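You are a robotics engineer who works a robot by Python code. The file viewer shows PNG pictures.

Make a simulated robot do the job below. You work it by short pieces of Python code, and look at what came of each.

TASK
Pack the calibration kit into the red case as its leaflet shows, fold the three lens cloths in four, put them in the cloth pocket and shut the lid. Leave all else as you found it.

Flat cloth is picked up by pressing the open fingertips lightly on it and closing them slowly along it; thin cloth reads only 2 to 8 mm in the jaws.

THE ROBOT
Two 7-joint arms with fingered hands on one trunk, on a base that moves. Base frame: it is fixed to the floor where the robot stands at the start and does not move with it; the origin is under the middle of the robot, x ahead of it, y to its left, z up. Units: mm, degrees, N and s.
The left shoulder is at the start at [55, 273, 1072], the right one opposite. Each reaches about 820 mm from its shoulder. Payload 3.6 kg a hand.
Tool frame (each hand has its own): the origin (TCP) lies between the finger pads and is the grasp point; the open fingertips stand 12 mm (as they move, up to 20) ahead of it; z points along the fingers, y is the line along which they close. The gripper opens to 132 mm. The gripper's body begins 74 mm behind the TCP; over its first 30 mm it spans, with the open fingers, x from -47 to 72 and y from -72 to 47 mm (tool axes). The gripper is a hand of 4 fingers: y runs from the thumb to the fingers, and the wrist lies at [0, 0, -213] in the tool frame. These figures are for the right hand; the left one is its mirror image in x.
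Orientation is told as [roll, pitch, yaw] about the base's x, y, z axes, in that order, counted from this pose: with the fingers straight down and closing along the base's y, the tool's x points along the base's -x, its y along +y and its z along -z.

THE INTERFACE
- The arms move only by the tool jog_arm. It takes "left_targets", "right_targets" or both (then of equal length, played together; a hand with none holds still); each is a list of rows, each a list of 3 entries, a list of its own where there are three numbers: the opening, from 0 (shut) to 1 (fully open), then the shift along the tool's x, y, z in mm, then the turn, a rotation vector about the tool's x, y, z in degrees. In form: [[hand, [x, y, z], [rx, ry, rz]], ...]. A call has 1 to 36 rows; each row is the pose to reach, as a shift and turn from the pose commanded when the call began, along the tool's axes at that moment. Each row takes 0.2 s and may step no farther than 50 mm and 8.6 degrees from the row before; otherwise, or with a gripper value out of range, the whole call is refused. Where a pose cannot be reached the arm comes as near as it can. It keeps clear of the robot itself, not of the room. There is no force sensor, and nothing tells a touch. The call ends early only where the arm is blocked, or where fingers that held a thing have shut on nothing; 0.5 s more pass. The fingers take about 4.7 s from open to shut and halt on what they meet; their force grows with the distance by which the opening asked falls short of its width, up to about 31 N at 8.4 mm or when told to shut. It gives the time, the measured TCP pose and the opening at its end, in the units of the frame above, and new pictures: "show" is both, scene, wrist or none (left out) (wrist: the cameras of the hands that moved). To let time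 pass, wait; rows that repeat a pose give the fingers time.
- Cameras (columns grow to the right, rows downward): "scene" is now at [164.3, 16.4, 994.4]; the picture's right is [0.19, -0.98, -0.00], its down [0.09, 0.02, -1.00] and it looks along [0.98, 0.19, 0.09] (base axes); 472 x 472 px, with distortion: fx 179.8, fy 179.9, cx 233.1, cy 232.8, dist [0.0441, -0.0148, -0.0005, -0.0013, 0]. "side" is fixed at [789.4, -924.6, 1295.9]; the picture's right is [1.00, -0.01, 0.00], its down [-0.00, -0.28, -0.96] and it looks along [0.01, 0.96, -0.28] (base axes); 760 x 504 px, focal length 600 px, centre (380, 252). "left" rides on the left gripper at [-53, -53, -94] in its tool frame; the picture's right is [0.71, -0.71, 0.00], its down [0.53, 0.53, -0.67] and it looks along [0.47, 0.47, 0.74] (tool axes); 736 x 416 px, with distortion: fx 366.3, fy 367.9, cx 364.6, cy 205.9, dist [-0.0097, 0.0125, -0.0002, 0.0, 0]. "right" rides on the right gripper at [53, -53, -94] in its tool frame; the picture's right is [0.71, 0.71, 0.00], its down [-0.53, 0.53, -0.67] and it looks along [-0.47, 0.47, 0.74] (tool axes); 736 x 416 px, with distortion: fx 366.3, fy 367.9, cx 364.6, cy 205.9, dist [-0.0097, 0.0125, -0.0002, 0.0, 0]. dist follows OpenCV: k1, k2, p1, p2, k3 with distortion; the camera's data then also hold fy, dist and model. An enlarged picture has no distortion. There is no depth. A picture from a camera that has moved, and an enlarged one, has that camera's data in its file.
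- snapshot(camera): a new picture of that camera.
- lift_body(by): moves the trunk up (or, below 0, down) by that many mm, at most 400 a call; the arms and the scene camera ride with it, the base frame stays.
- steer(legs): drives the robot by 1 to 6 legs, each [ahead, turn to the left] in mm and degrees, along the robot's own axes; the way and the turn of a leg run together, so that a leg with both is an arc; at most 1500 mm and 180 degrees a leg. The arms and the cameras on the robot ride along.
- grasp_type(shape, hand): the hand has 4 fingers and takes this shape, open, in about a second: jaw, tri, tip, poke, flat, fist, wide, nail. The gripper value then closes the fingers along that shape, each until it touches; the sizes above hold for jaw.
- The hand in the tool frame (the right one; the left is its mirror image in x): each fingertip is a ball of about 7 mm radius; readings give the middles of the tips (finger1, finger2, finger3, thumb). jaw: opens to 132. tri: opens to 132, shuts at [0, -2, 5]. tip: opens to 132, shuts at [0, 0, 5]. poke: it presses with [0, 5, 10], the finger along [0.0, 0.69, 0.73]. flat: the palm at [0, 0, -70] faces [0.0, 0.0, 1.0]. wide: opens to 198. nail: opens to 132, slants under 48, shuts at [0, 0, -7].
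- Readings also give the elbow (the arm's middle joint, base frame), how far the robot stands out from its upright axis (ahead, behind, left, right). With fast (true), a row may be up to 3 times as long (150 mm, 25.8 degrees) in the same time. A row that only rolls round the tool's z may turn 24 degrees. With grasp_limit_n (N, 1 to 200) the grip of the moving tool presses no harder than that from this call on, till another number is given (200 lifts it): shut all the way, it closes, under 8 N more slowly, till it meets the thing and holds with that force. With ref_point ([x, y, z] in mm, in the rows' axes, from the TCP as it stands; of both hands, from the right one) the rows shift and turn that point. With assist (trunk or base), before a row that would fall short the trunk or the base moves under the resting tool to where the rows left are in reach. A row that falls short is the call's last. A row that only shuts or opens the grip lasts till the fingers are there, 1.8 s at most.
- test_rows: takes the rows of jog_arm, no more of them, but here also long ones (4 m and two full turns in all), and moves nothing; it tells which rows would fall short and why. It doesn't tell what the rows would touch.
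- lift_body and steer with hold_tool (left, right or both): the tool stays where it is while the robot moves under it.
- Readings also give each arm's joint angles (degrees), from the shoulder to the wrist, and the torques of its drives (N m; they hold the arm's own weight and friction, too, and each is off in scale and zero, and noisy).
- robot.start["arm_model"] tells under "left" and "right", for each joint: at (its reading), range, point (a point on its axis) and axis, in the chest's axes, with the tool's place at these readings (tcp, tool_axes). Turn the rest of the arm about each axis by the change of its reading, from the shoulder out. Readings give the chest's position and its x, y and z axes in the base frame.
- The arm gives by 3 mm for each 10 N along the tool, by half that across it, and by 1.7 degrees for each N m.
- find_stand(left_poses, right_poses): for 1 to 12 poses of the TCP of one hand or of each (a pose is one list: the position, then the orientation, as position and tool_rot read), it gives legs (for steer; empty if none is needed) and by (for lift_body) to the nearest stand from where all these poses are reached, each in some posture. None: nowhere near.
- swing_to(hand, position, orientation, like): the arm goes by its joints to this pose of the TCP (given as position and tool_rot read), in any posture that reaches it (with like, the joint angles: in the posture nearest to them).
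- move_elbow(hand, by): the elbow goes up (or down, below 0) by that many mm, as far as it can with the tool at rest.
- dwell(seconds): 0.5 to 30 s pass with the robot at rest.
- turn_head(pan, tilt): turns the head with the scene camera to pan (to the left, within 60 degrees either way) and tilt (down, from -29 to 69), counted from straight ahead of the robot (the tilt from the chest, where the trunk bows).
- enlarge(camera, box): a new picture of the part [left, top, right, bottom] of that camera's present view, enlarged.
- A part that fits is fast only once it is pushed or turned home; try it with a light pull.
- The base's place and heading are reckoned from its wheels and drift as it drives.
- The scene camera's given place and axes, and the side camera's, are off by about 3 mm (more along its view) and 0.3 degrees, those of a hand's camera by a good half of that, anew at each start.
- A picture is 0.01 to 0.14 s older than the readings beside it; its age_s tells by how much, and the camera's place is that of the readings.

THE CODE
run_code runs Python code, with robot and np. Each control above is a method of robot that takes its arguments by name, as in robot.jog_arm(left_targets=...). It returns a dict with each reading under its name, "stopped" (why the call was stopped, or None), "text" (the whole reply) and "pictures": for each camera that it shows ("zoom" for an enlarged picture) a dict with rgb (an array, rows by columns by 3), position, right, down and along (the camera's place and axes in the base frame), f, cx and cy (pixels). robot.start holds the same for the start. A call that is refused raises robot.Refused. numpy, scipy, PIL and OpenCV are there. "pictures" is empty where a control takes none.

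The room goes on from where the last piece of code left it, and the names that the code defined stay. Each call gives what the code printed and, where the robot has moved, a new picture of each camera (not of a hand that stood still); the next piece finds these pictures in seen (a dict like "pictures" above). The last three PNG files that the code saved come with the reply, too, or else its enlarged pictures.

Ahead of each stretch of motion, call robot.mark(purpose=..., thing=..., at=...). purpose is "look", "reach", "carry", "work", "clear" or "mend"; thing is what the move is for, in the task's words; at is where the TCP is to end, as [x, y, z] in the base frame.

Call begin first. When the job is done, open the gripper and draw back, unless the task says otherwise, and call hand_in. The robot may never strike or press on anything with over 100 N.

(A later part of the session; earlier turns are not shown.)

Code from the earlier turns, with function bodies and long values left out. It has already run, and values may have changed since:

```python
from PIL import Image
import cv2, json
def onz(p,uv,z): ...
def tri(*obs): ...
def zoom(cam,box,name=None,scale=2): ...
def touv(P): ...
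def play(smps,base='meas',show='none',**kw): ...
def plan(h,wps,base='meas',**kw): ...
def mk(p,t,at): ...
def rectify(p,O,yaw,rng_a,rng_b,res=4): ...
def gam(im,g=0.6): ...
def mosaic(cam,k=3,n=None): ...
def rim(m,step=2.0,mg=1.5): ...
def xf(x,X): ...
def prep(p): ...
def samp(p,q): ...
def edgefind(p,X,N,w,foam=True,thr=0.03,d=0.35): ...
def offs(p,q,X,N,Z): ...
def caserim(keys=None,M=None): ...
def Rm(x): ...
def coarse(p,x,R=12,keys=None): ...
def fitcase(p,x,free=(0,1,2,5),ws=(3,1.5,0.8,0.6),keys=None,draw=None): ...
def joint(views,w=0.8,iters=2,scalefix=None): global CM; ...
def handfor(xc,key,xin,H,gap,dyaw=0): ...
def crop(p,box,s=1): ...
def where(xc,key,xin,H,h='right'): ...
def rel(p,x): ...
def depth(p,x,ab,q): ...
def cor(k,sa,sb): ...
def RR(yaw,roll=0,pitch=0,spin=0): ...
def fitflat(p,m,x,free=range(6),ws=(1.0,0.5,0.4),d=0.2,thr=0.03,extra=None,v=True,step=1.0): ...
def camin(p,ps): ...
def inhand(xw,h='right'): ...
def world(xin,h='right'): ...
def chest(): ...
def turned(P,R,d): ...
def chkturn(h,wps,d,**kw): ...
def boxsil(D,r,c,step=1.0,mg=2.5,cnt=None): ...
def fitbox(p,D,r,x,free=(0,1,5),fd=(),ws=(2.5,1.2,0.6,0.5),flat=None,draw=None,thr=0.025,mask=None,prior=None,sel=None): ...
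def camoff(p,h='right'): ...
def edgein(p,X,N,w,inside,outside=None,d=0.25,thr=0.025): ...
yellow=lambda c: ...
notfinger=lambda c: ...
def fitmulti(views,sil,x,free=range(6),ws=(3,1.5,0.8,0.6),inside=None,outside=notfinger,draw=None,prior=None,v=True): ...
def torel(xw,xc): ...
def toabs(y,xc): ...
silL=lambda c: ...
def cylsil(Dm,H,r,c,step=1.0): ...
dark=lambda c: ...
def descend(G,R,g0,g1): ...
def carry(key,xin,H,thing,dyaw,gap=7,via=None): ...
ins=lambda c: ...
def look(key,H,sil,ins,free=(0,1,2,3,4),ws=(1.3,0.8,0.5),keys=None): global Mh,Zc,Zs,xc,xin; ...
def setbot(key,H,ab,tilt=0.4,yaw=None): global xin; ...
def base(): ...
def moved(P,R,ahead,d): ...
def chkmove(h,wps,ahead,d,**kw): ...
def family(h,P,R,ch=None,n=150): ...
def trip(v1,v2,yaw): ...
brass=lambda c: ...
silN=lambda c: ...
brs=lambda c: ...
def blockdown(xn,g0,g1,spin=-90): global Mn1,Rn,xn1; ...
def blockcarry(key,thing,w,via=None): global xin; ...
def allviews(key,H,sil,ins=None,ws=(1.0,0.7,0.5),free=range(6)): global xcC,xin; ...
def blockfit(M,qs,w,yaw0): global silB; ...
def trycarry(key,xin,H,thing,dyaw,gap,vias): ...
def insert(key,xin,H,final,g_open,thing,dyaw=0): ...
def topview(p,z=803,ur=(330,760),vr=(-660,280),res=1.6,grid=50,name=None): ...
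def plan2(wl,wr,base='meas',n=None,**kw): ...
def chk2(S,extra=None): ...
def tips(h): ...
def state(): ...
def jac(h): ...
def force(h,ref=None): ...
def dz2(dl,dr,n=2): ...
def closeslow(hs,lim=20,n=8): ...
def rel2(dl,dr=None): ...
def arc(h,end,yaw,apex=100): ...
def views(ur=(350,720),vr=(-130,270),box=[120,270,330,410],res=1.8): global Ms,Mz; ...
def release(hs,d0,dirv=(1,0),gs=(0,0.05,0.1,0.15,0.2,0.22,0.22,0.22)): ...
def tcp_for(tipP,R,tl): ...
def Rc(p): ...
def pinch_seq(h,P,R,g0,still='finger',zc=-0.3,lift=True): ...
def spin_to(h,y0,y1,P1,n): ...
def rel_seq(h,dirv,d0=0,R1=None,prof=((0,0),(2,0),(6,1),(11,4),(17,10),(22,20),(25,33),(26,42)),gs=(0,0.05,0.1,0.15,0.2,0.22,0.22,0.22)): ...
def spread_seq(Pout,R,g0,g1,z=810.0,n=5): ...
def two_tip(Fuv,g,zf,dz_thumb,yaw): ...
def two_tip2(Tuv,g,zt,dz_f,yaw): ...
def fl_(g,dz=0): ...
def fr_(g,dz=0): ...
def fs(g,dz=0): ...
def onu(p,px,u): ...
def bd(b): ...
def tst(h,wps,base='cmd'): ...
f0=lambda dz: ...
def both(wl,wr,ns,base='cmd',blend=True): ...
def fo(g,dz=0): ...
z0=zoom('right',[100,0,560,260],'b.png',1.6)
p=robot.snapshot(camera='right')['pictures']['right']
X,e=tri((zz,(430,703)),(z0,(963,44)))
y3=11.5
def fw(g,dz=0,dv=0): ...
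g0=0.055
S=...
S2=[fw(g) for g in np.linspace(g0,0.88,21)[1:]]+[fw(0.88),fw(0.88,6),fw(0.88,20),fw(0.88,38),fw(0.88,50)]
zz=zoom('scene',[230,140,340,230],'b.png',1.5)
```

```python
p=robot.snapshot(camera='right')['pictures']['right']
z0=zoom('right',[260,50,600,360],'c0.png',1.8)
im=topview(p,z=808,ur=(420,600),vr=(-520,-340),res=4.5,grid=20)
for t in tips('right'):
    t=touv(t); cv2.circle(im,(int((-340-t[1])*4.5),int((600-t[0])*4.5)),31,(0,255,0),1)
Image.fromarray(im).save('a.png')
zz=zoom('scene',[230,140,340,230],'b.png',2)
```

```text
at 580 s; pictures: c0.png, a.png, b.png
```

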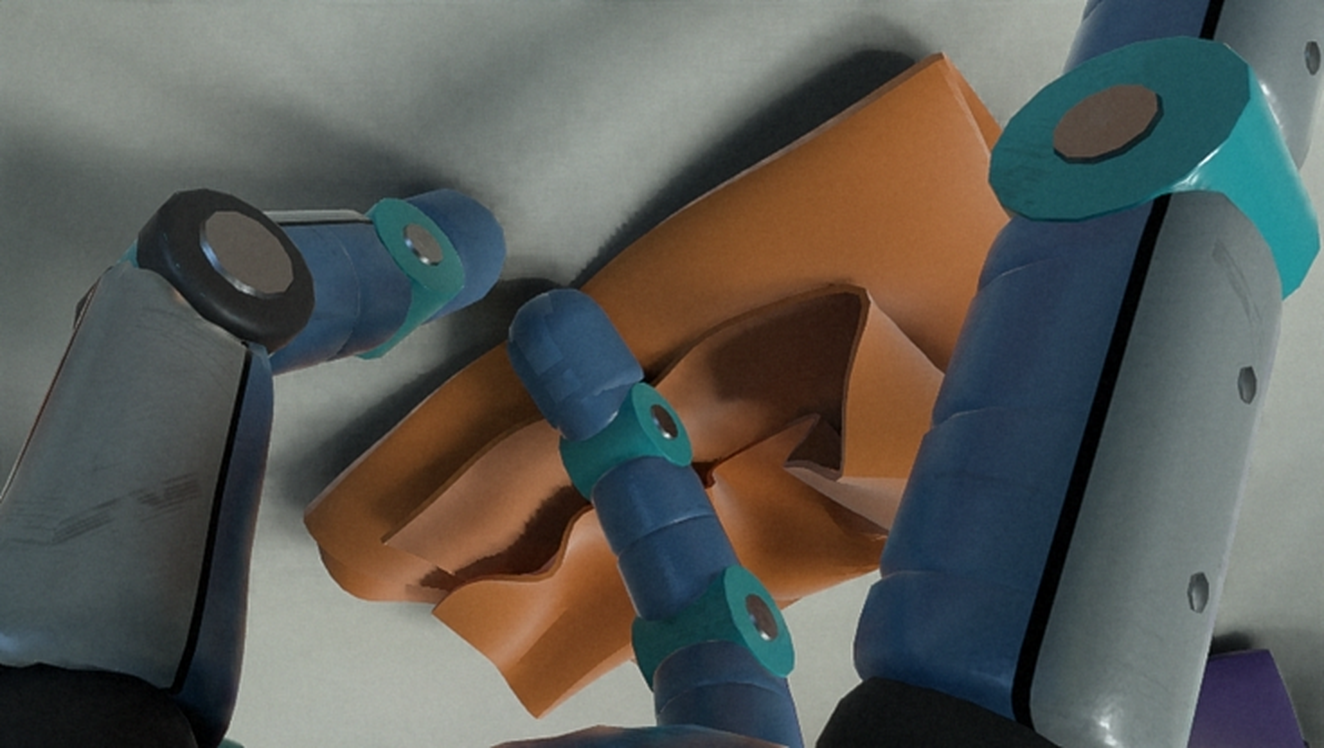

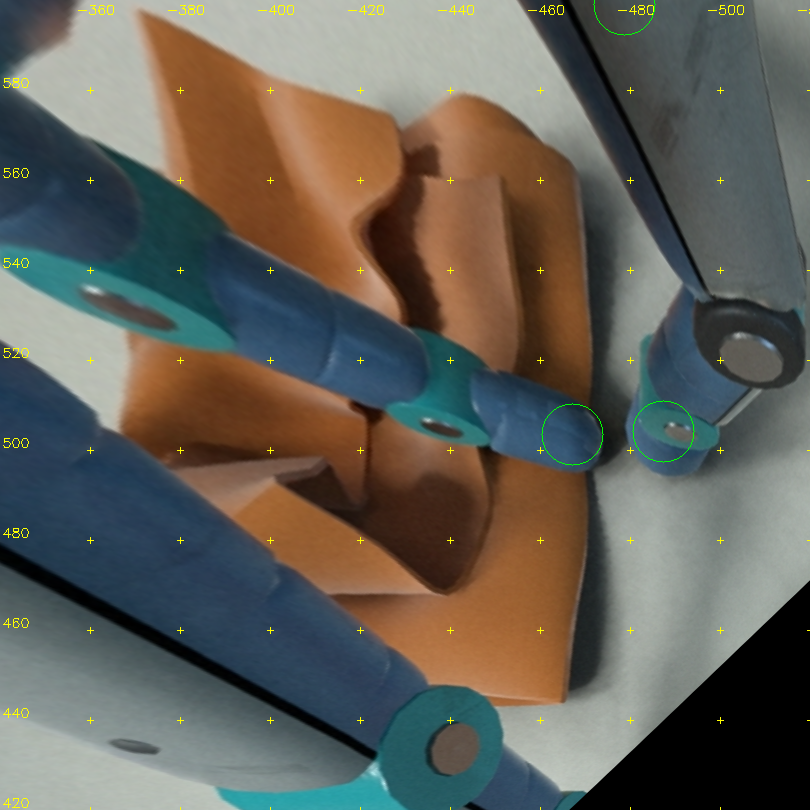

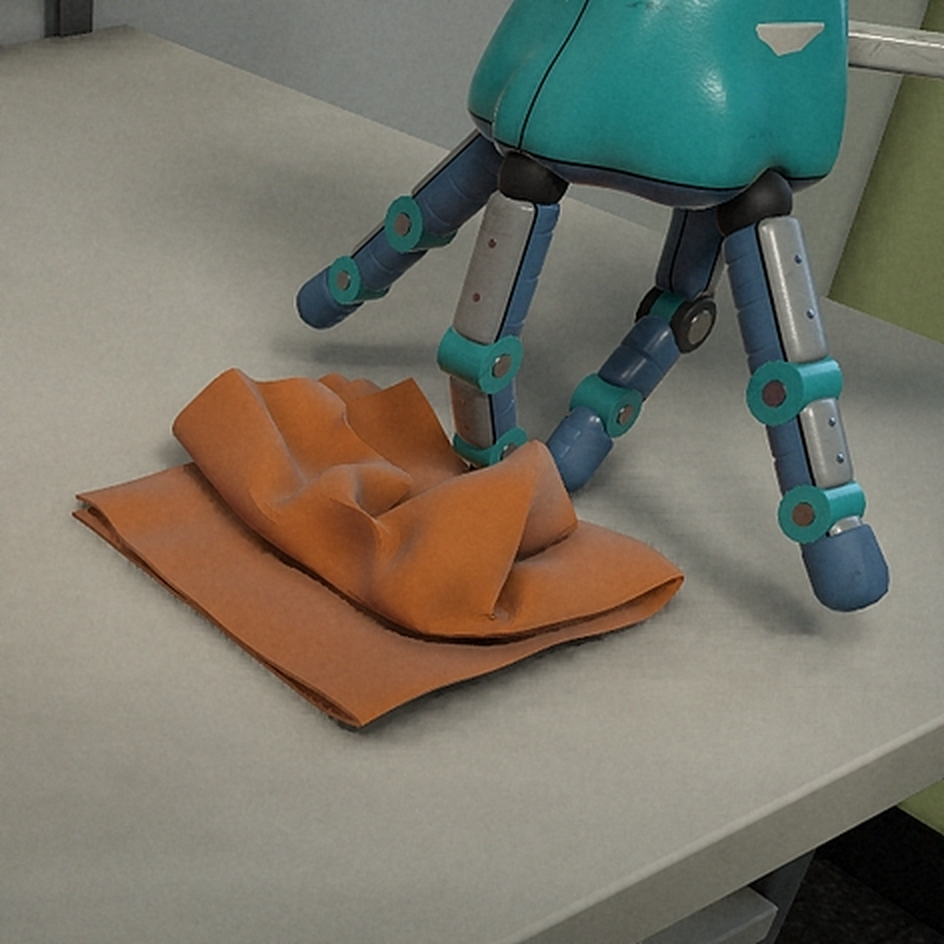

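```python
def fw(g,dz=0,dv=0,du=0): return two_tip2((495+du,-464+dv),g,806.3+dz,2.2,y3)
S=[fw(g0,8,-25,8),fw(g0,18,-22,6),fw(g0,23,-11,2),fw(g0,20,-3),fw(g0,11,0),fw(g0,4),fw(g0,0)]
mk('mend','orange lens cloth',S[-1][0])
play({'right':S},'cmd'); z0=zoom('right',[260,50,600,360],'c0.png',1.4); state()
```

```text
right t 581.8 pos [577.5, -345.2, 814.7] rot [6.1, -0.2, 11.5] w 7.6 q [68.5, 28.8, -62.1, 67.6, 76.9, -85.9, -74.1] stopped None
left uv [453.5 -89.2 943.1] cmd z 943.0 w 27.7 [[-95.9, -0.4, -9.1], [0.6, 21.3, 5.7], [95.9, 0.0, -9.2], [0.4, -20.5, 5.2]] [10.52, 2.64, 4.73, -0.76, -0.09, -0.06, 0.03]
right uv [ 495.5 -455.1  814.7] cmd z 812.4 w 7.6 [[91.5, -0.1, -6.6], [0.3, 10.4, 5.5], [-95.3, 0.5, -7.6], [0.3, -9.5, 4.8]] [10.85, 3.01, 2.86, 1.61, 0.0, 0.1, -0.09]
at 582 s; pictures: scene, right, side, c0.png
```

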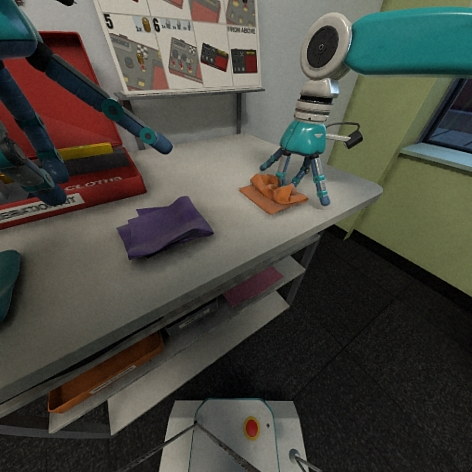

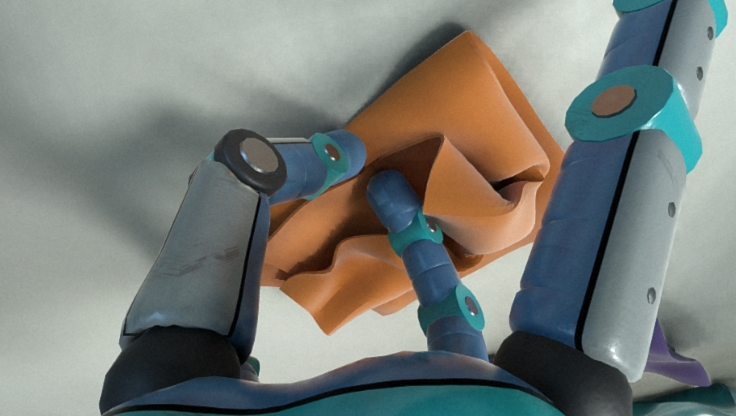

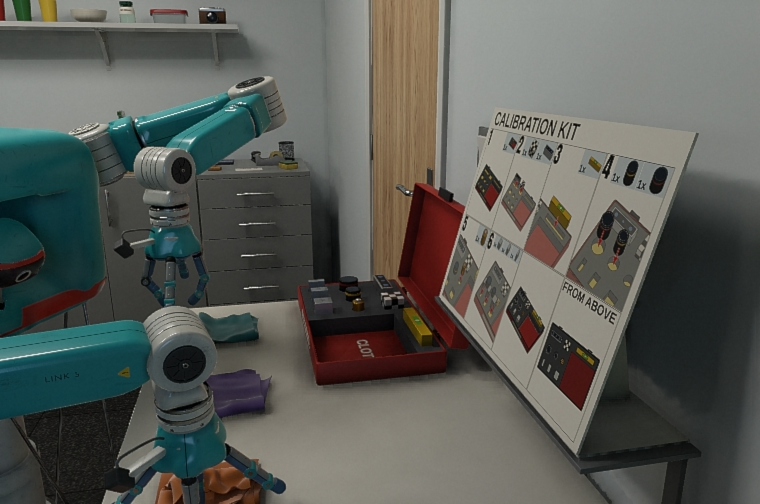

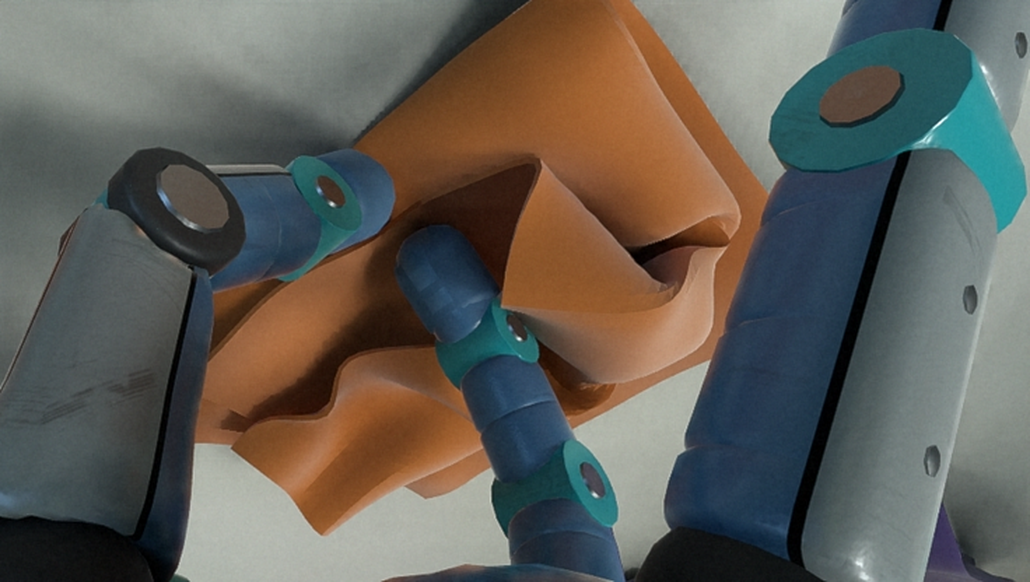

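```python
S2=[fw(g) for g in np.linspace(g0,0.9,22)[1:]]+[fw(0.9),fw(0.9,6),fw(0.9,20),fw(0.9,38),fw(0.9,50)]
mk('work','orange lens cloth',S2[-1][0])
play({'right':S2},'cmd'); state()
def lk(box=[215,140,335,235],vr=(-520,-300)):
    global zz,z0
    zz=zoom('scene',box,'c0.png',2); z0=zoom('right',[150,0,640,330],'b.png',1.6)
    Image.fromarray(np.hstack([topview(zz,z=808,ur=(410,610),vr=vr,res=3.4,grid=20),topview(z0,z=808,ur=(410,610),vr=vr,res=3.4,grid=20)])).save('a.png')
lk()
```

```text
right t 587.4 pos [565.8, -289.4, 859.9] rot [1.3, 0.0, 11.5] w 118.7 q [72.9, 26.3, -62.5, 77.7, 74.7, -92.6, -60.5] stopped None
left uv [454.  -89.7 942.6] cmd z 943.0 w 27.7 [[-95.9, -0.4, -9.1], [0.6, 21.3, 5.7], [95.9, 0.0, -9.2], [0.4, -20.5, 5.2]] [11.08, 2.73, 4.84, -0.73, 0.03, -0.05, 0.03]
right uv [ 495.4 -398.1  859.9] cmd z 862.4 w 118.7 [[91.7, 0.4, -4.6], [-0.7, 65.9, 4.5], [-96.3, -0.6, -9.9], [0.5, -66.4, 5.0]] [14.64, 3.82, 5.28, 1.57, -0.1, -0.18, -0.12]
at 587 s; pictures: scene, right, side, c0.png, b.png, a.png
```

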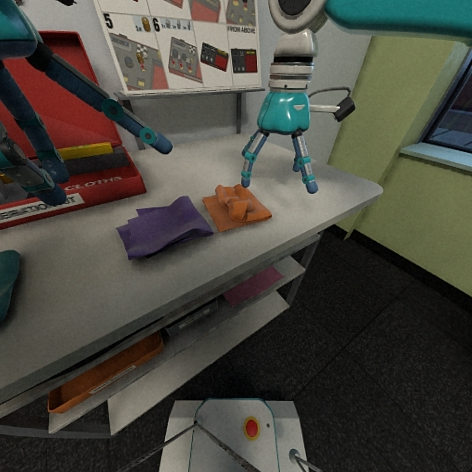

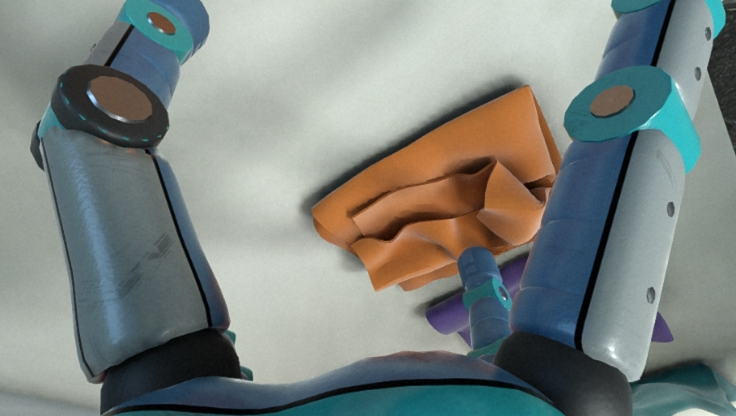

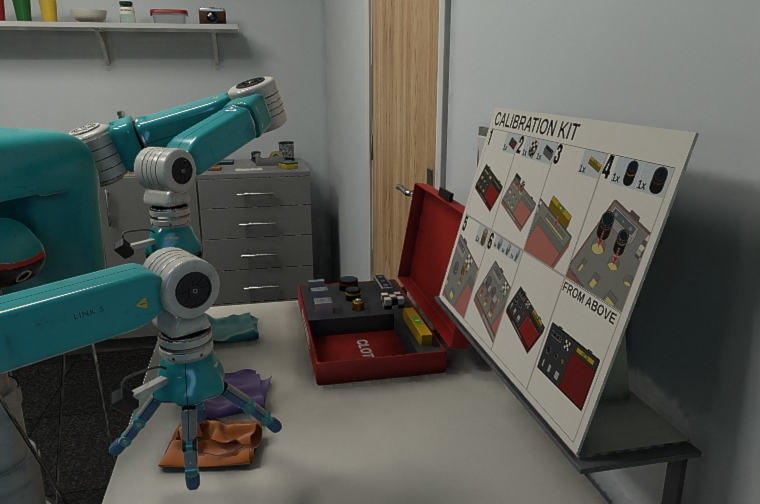

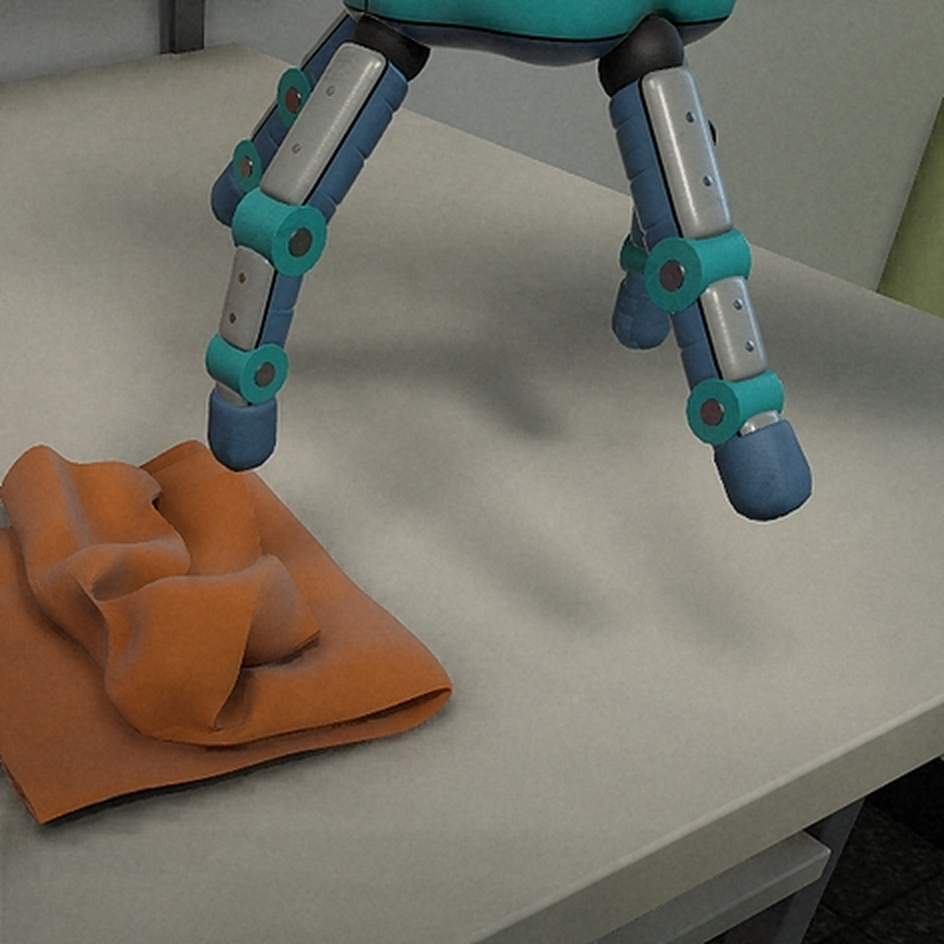

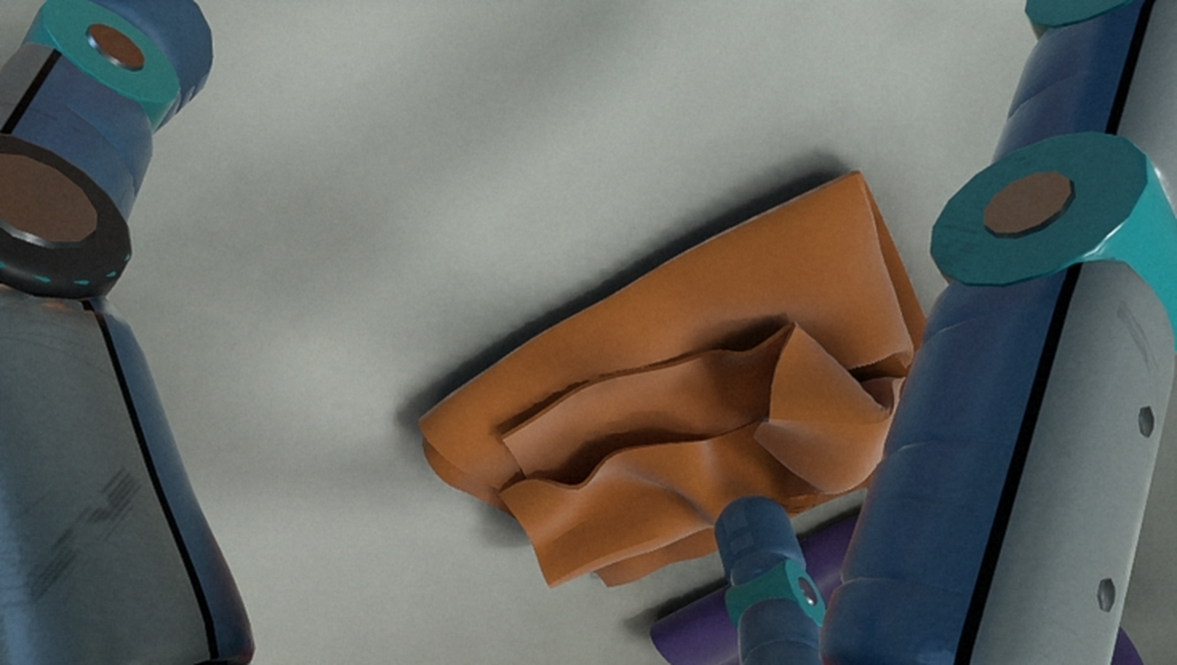

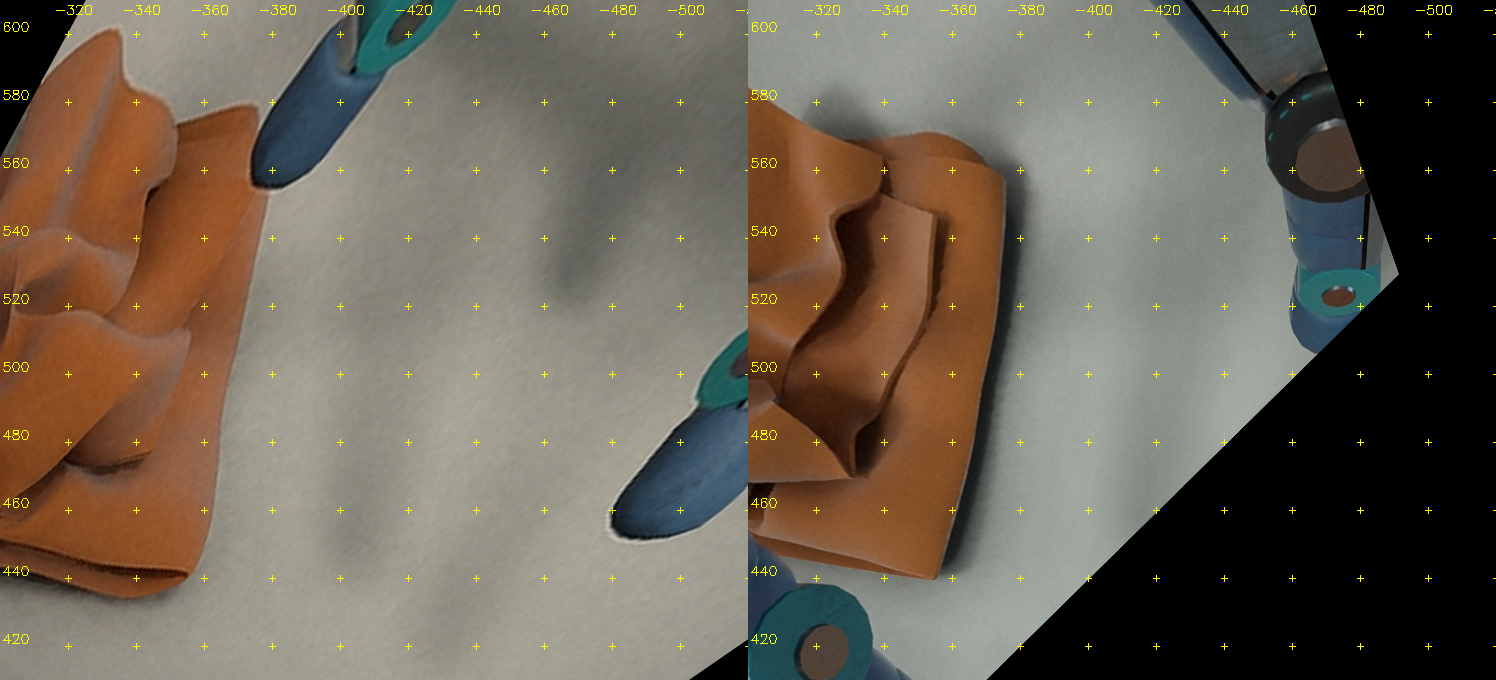

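```python
zs=zoom('side',[150,400,280,486],'a.png',1.8); z0=zoom('right',[290,60,580,310],'b.png',2); zz=zoom('scene',[190,170,285,245],'c0.png',2)
```

```text
at 587 s; pictures: a.png, b.png, c0.png
```

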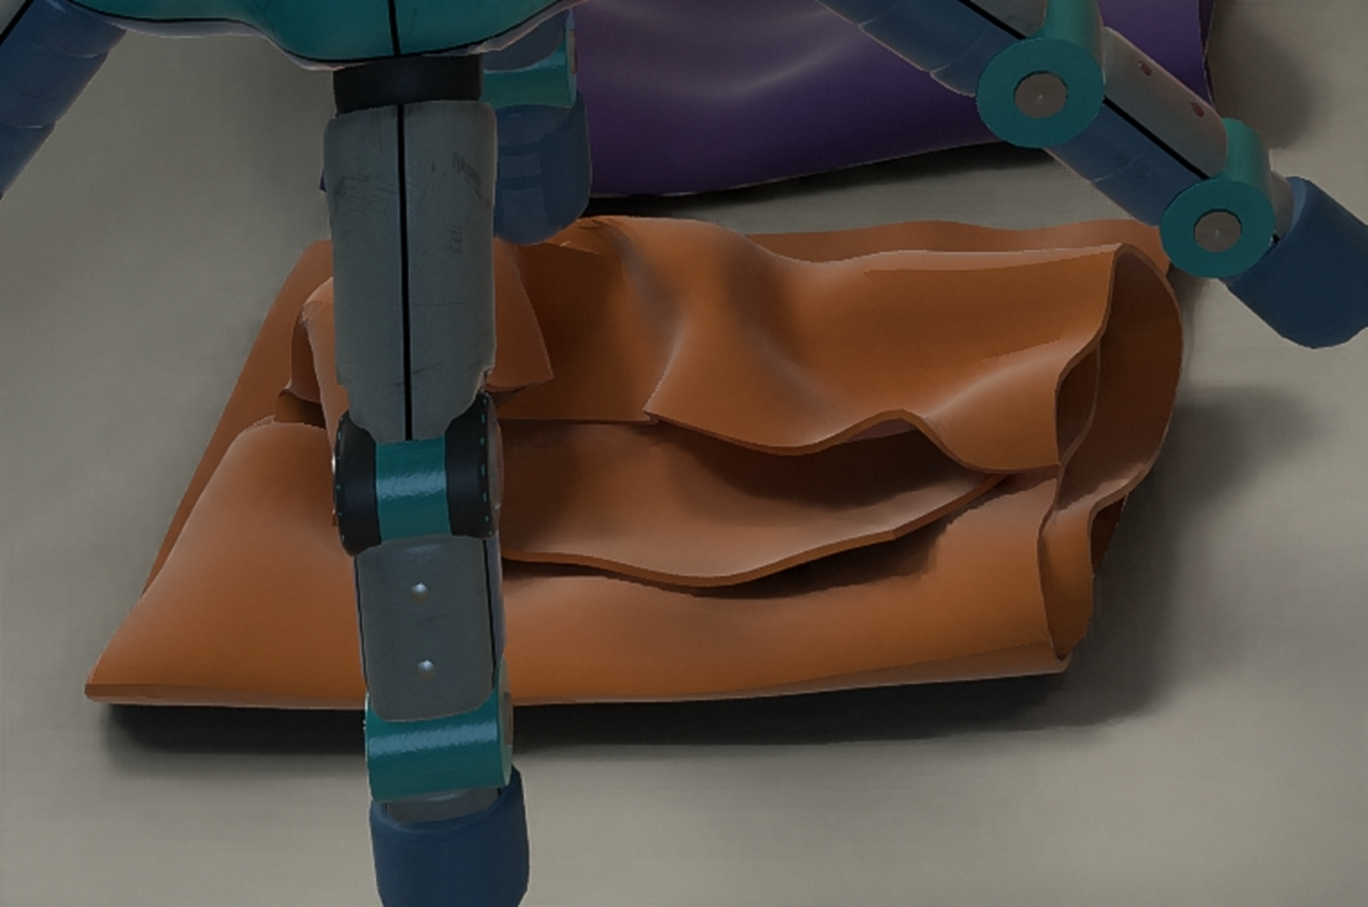

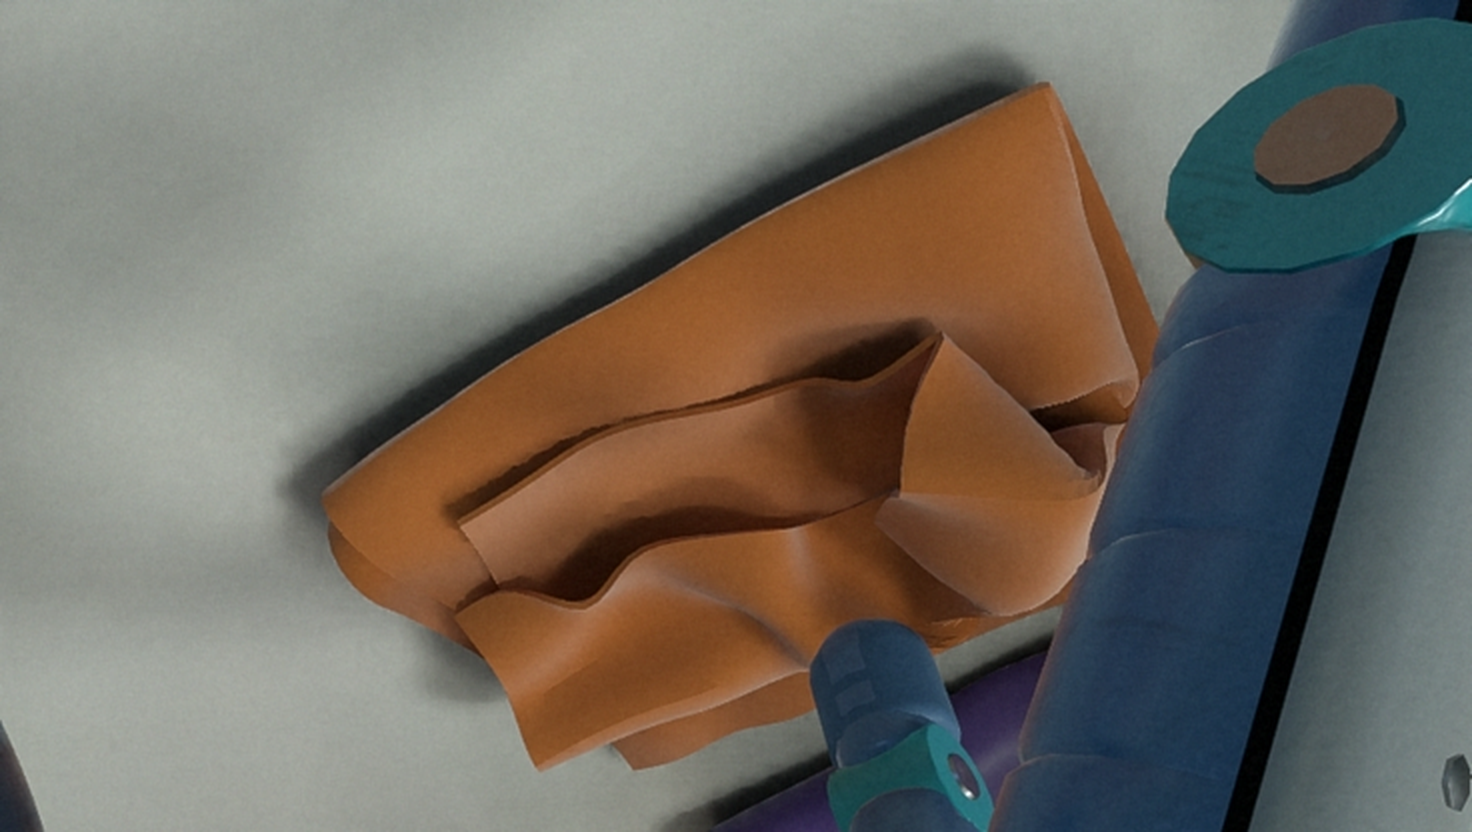

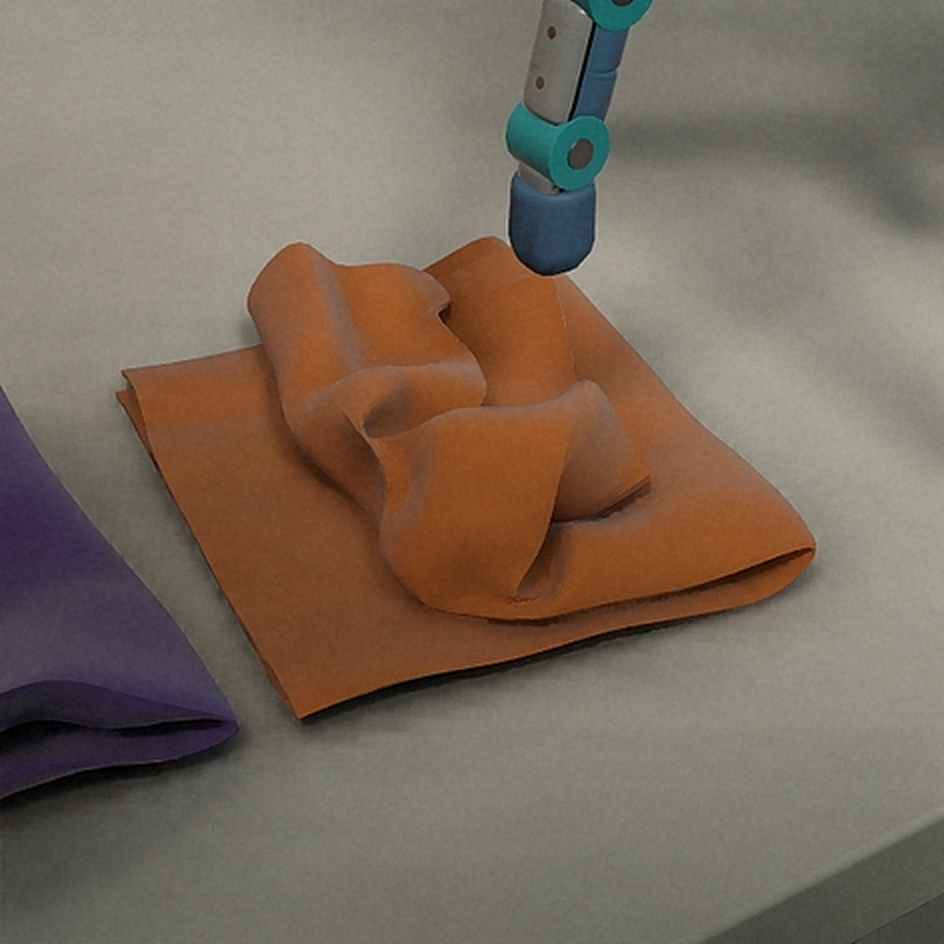

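```python
for nm,obs in (('cone corner',((zz,(650,482)),(z0,(940,333)))),('peak',((zz,(588,382)),(z0,(900,495)))),('peak2',((zz,(588,382)),(z0,(878,520)))),('B far',((zs,(895,535)),(z0,(460,523)))),('T far',((zs,(1058,468)),(z0,(455,613)))),('crease near',((zz,(815,548)),(z0,(1047,84)))),('crease near s',((zs,(88,690)),(z0,(1047,84)))),('crease far',((zs,(1062,665)),(z0,(323,495)))),('B mid',((zs,(715,582)),(z0,(605,430)))),('T kink',((zs,(645,412)),(z0,(795,528)))),('T wr',((zs,(897,412)),(z0,(645,550)))),('hem far',((zs,(1120,245)),(z0,(540,770)))),('hem far sc',((zz,(297,243)),(z0,(540,770)))),('pucker',((zz,(517,598)),(z0,(1098,475))))):
    X,e=tri(*obs); print(nm,touv(X).round(1),[float(x) for x in e])
for px in ((300,718),(117,392),(122,371)): print(touv(onz(zz,px,804)).round(1))
```

```text
cone corner [ 468.3 -336.6  814.6] [0.1, 0.1]
peak [ 483.2 -331.1  831.4] [0.6, 0.6]
peak2 [ 485.9 -331.3  831.7] [2.7, 2.7]
B far [ 540.2 -360.5  824.1] [5.2, 5.2]
T far [ 560.3 -342.3  818.5] [5.3, 5.3]
crease near [ 440.1 -355.   808.7] [0.3, 0.3]
crease near s [ 443.5 -361.4  820.6] [3.8, 3.8]
crease far [ 559.8 -372.9  811.4] [4.8, 4.8]
B mid [ 517.1 -353.   815.8] [5.3, 5.3]
T kink [ 507.6 -317.7  818.7] [5.0, 5.0]
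T wr [ 536.9 -318.9  810.3] [9.6, 9.6]
hem far [ 570.2 -311.   830.4] [5.1, 5.1]
hem far sc [ 567.1 -315.4  827.9] [0.0, 0.0]
pucker [ 461.9 -296.6  811.8] [5.0, 5.0]
[ 456.1 -251.3  804. ]
[ 569.8 -270.6  804. ]
[ 577.1 -275.3  804. ]
at 587 s; pictures: none, as the robot has not moved
```

```python
y3=3.0
def fw(g,dz=0,dv=0,dzf=4.5,du=0): return two_tip2((501+du,-355+dv),g,805.8+dz,dzf,y3)
g0=0.04
P_,R_,_=fw(0.03,36)
S=plan('right',[(P_,R_,0.015)],'cmd',n=22)
S+=[fw(0.015,30),fw(g0,21),fw(g0,12),fw(g0,5),fw(g0,1),fw(g0,0)]
mk('mend','orange lens cloth',S[-1][0])
play({'right':S},'cmd'); z0=zoom('right',[200,0,600,330],'c0.png',1.6); state(); print([touv(t).round(1) for t in tips('right')])
```

```text
right t 593.5 pos [562.9, -239.2, 814.1] rot [13.7, -0.2, 3.0] w 5.3 q [66.1, 22.2, -60.3, 74.3, 76.7, -83.6, -55.2] stopped None
left uv [453.7 -89.6 942.6] cmd z 943.0 w 27.7 [[-95.9, -0.4, -9.1], [0.6, 21.3, 5.7], [95.9, 0.0, -9.2], [0.4, -20.5, 5.2]] [10.96, 2.9, 4.9, -0.88, -0.01, -0.02, 0.0]
right uv [ 502.7 -348.4  814.1] cmd z 812.9 w 5.3 [[94.9, 0.0, -8.4], [0.1, 10.6, 4.8], [-93.5, 0.4, -6.5], [0.2, -6.9, 3.6]] [11.33, 2.79, 3.35, 2.4, 0.05, -0.13, -0.08]
[array([ 408.6, -336. ,  821.9]), array([ 504.3, -337.1,  811.9]), array([ 594.9, -363.7,  820.8]), array([ 501.6, -354.1,  809. ])]
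at 593 s; pictures: scene, right, side, c0.png
```

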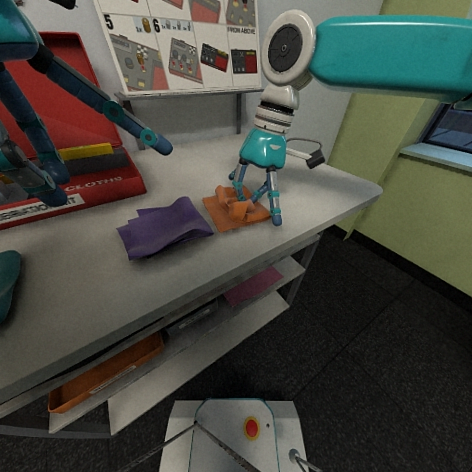

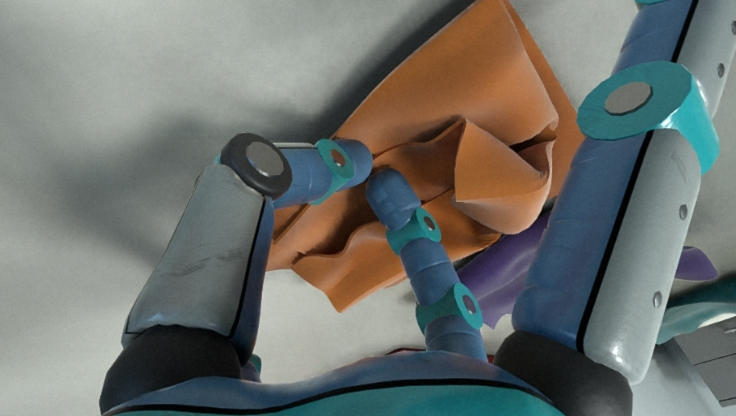

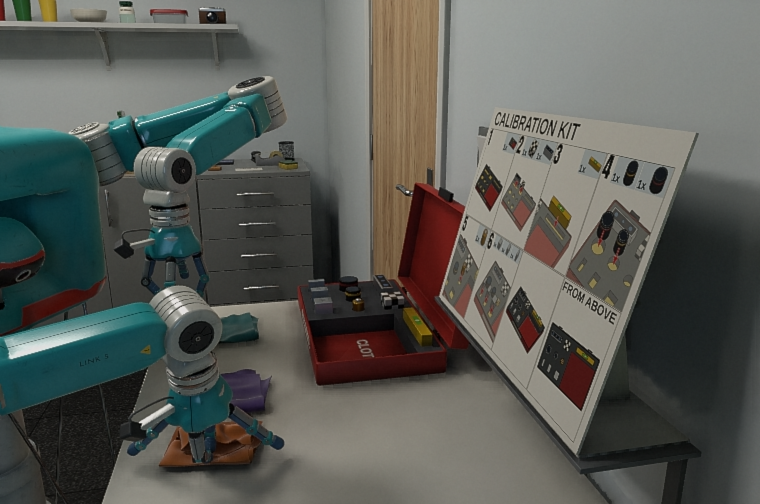

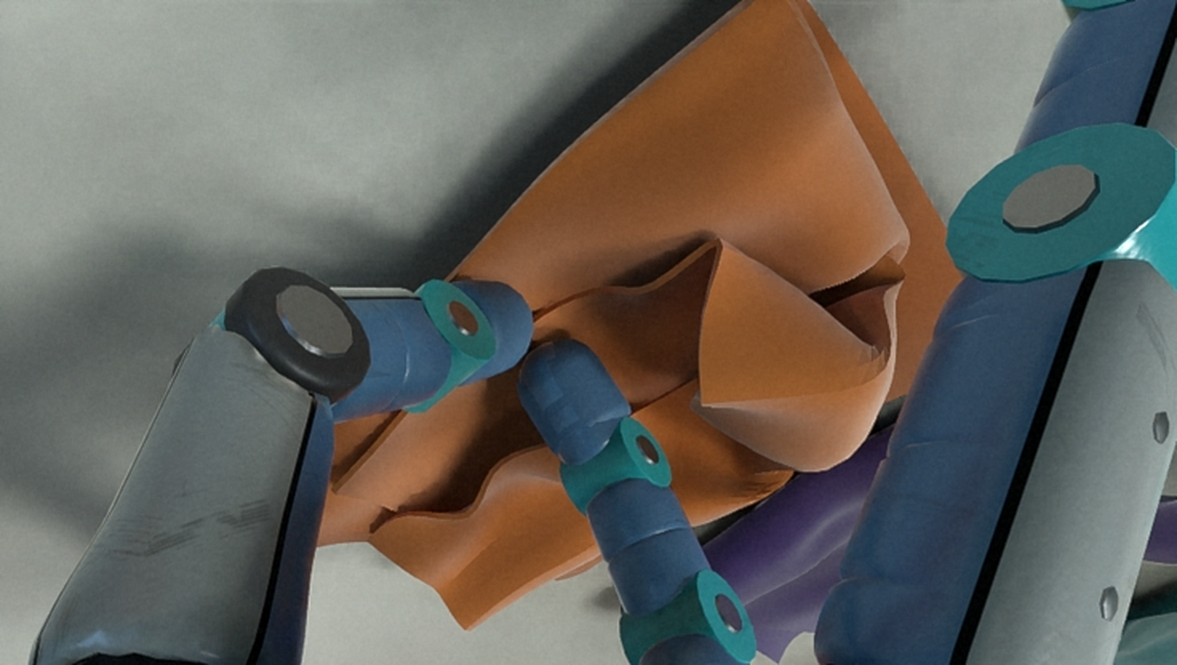

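```python
S=[fw(g0,-1,0,5.5)]+[fw(g0,-1.5,dv,5.5,du) for dv,du in ((-5,0),(-20,-2),(-40,-5),(-60,-7),(-74,-9),(-78,-10))]
S+=[fw(g,-1.2,-78,dzf,-10) for g,dzf in zip(np.linspace(g0,0.42,10)[1:],np.linspace(6,7.5,9))]
mk('work','orange lens cloth',S[-1][0])
play({'right':S},'cmd'); z0=zoom('right',[150,0,640,330],'c0.png',1.6); zz=zoom('scene',[215,140,335,235],'b.png',2); state(); print([touv(t).round(1) for t in tips('right')])
```

```text
right t 597.2 pos [568.0, -293.0, 816.8] rot [5.5, -0.2, 2.7] w 55.2 q [67.7, 25.4, -61.7, 73.9, 73.2, -87.1, -56.6] stopped None
left uv [453.4 -89.3 942.6] cmd z 943.0 w 27.7 [[-95.9, -0.4, -9.1], [0.6, 21.3, 5.7], [95.9, 0.0, -9.2], [0.4, -20.5, 5.2]] [11.33, 3.14, 4.76, -0.62, -0.02, -0.04, 0.05]
right uv [ 496.8 -402.1  816.8] cmd z 813.3 w 55.2 [[94.8, -0.2, -9.4], [0.3, 34.8, 5.2], [-93.5, 0.4, -6.5], [0.4, -34.1, 4.6]] [8.99, 1.84, 2.49, 2.17, 0.54, 0.22, 0.01]
[array([ 402.9, -388.3,  825.8]), array([ 502. , -367.3,  815. ]), array([ 589.1, -416.9,  823.6]), array([ 491.2, -435.1,  809. ])]
at 597 s; pictures: scene, right, side, c0.png, b.png
```

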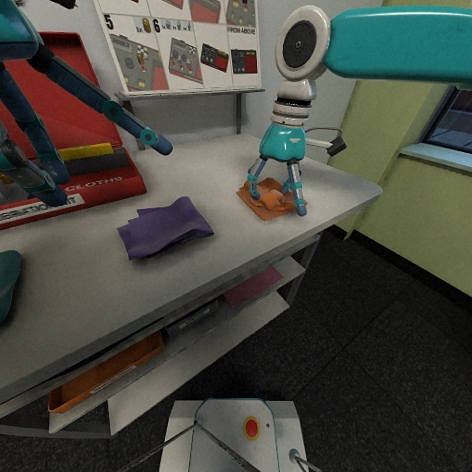

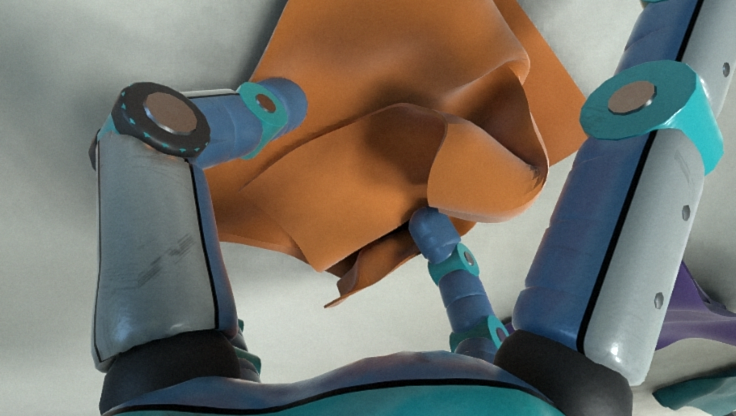

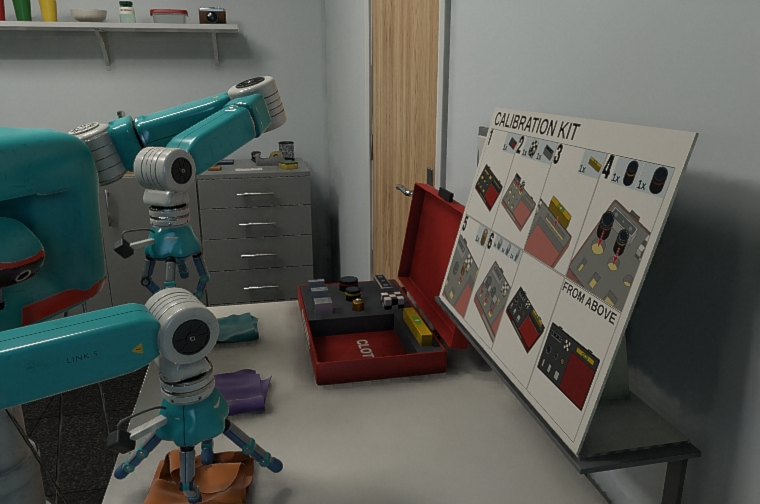

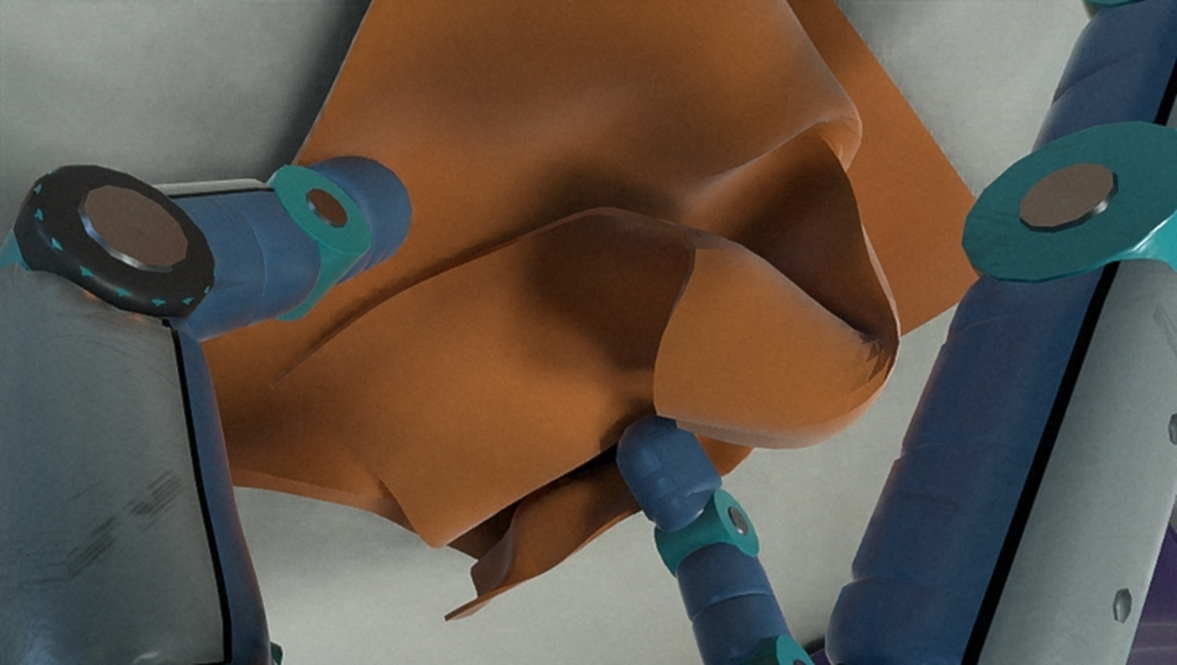

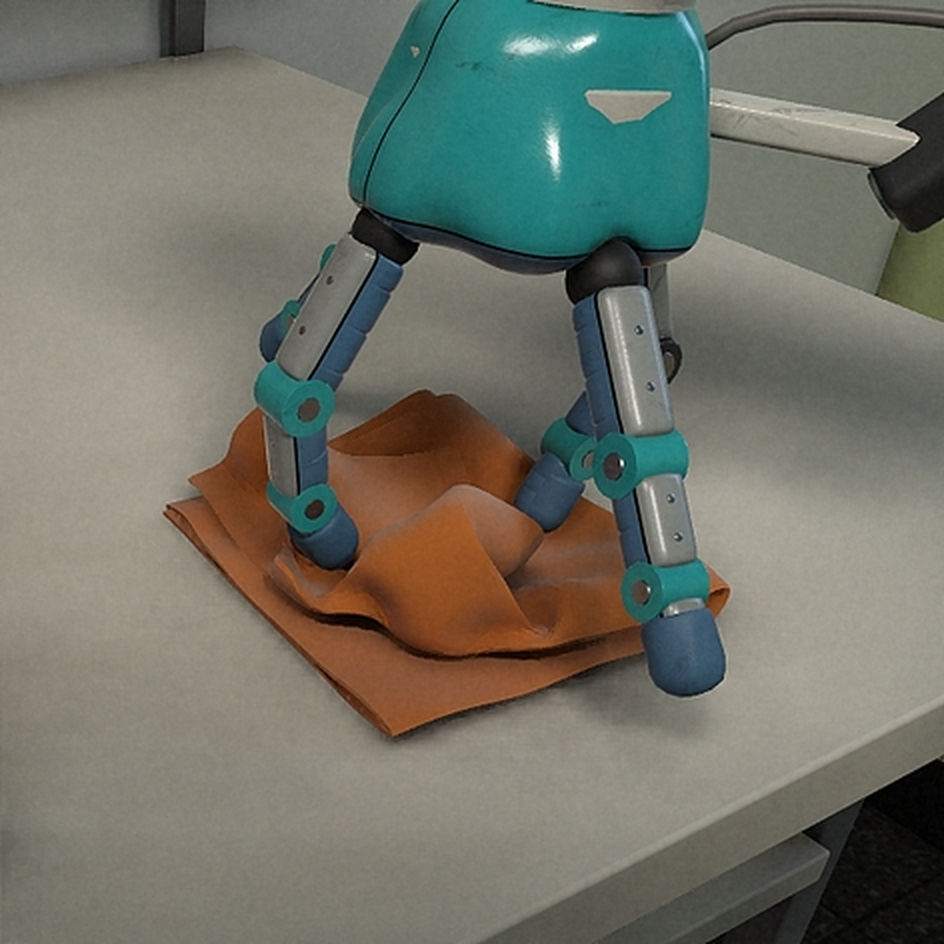

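```python
S=[fw(g,-1.0,-78,dzf,-10) for g,dzf in zip(np.linspace(0.42,0.9,13)[1:],np.linspace(7,5.5,12))]
S+=[fw(0.9,dz,-78,5.5,-10) for dz in (-1,6,20,36,44)]
play({'right':S},'cmd'); state()
zs=zoom('side',[130,420,290,504],'a.png',1.6); z0=zoom('right',[150,0,640,330],'b.png',1.8); zz=zoom('scene',[215,150,325,235],'c0.png',2)
```

```text
right t 601.0 pos [565.8, -259.4, 855.9] rot [2.5, -0.3, 3.0] w 118.4 q [72.1, 22.8, -61.4, 77.4, 73.0, -92.5, -49.8] stopped None
left uv [454.1 -89.6 942.9] cmd z 943.0 w 27.7 [[-95.9, -0.4, -9.1], [0.6, 21.3, 5.7], [95.9, 0.0, -9.2], [0.4, -20.5, 5.2]] [10.98, 2.73, 4.86, -0.86, 0.01, -0.06, 0.0]
right uv [ 501.4 -368.7  855.9] cmd z 857.5 w 118.4 [[94.8, -0.2, -9.4], [-0.4, 66.3, 4.9], [-93.5, 0.4, -6.5], [0.2, -65.5, 4.9]] [14.31, 3.91, 4.73, 2.05, -0.01, -0.22, -0.07]
at 601 s; pictures: scene, right, side, a.png, b.png, c0.png
```

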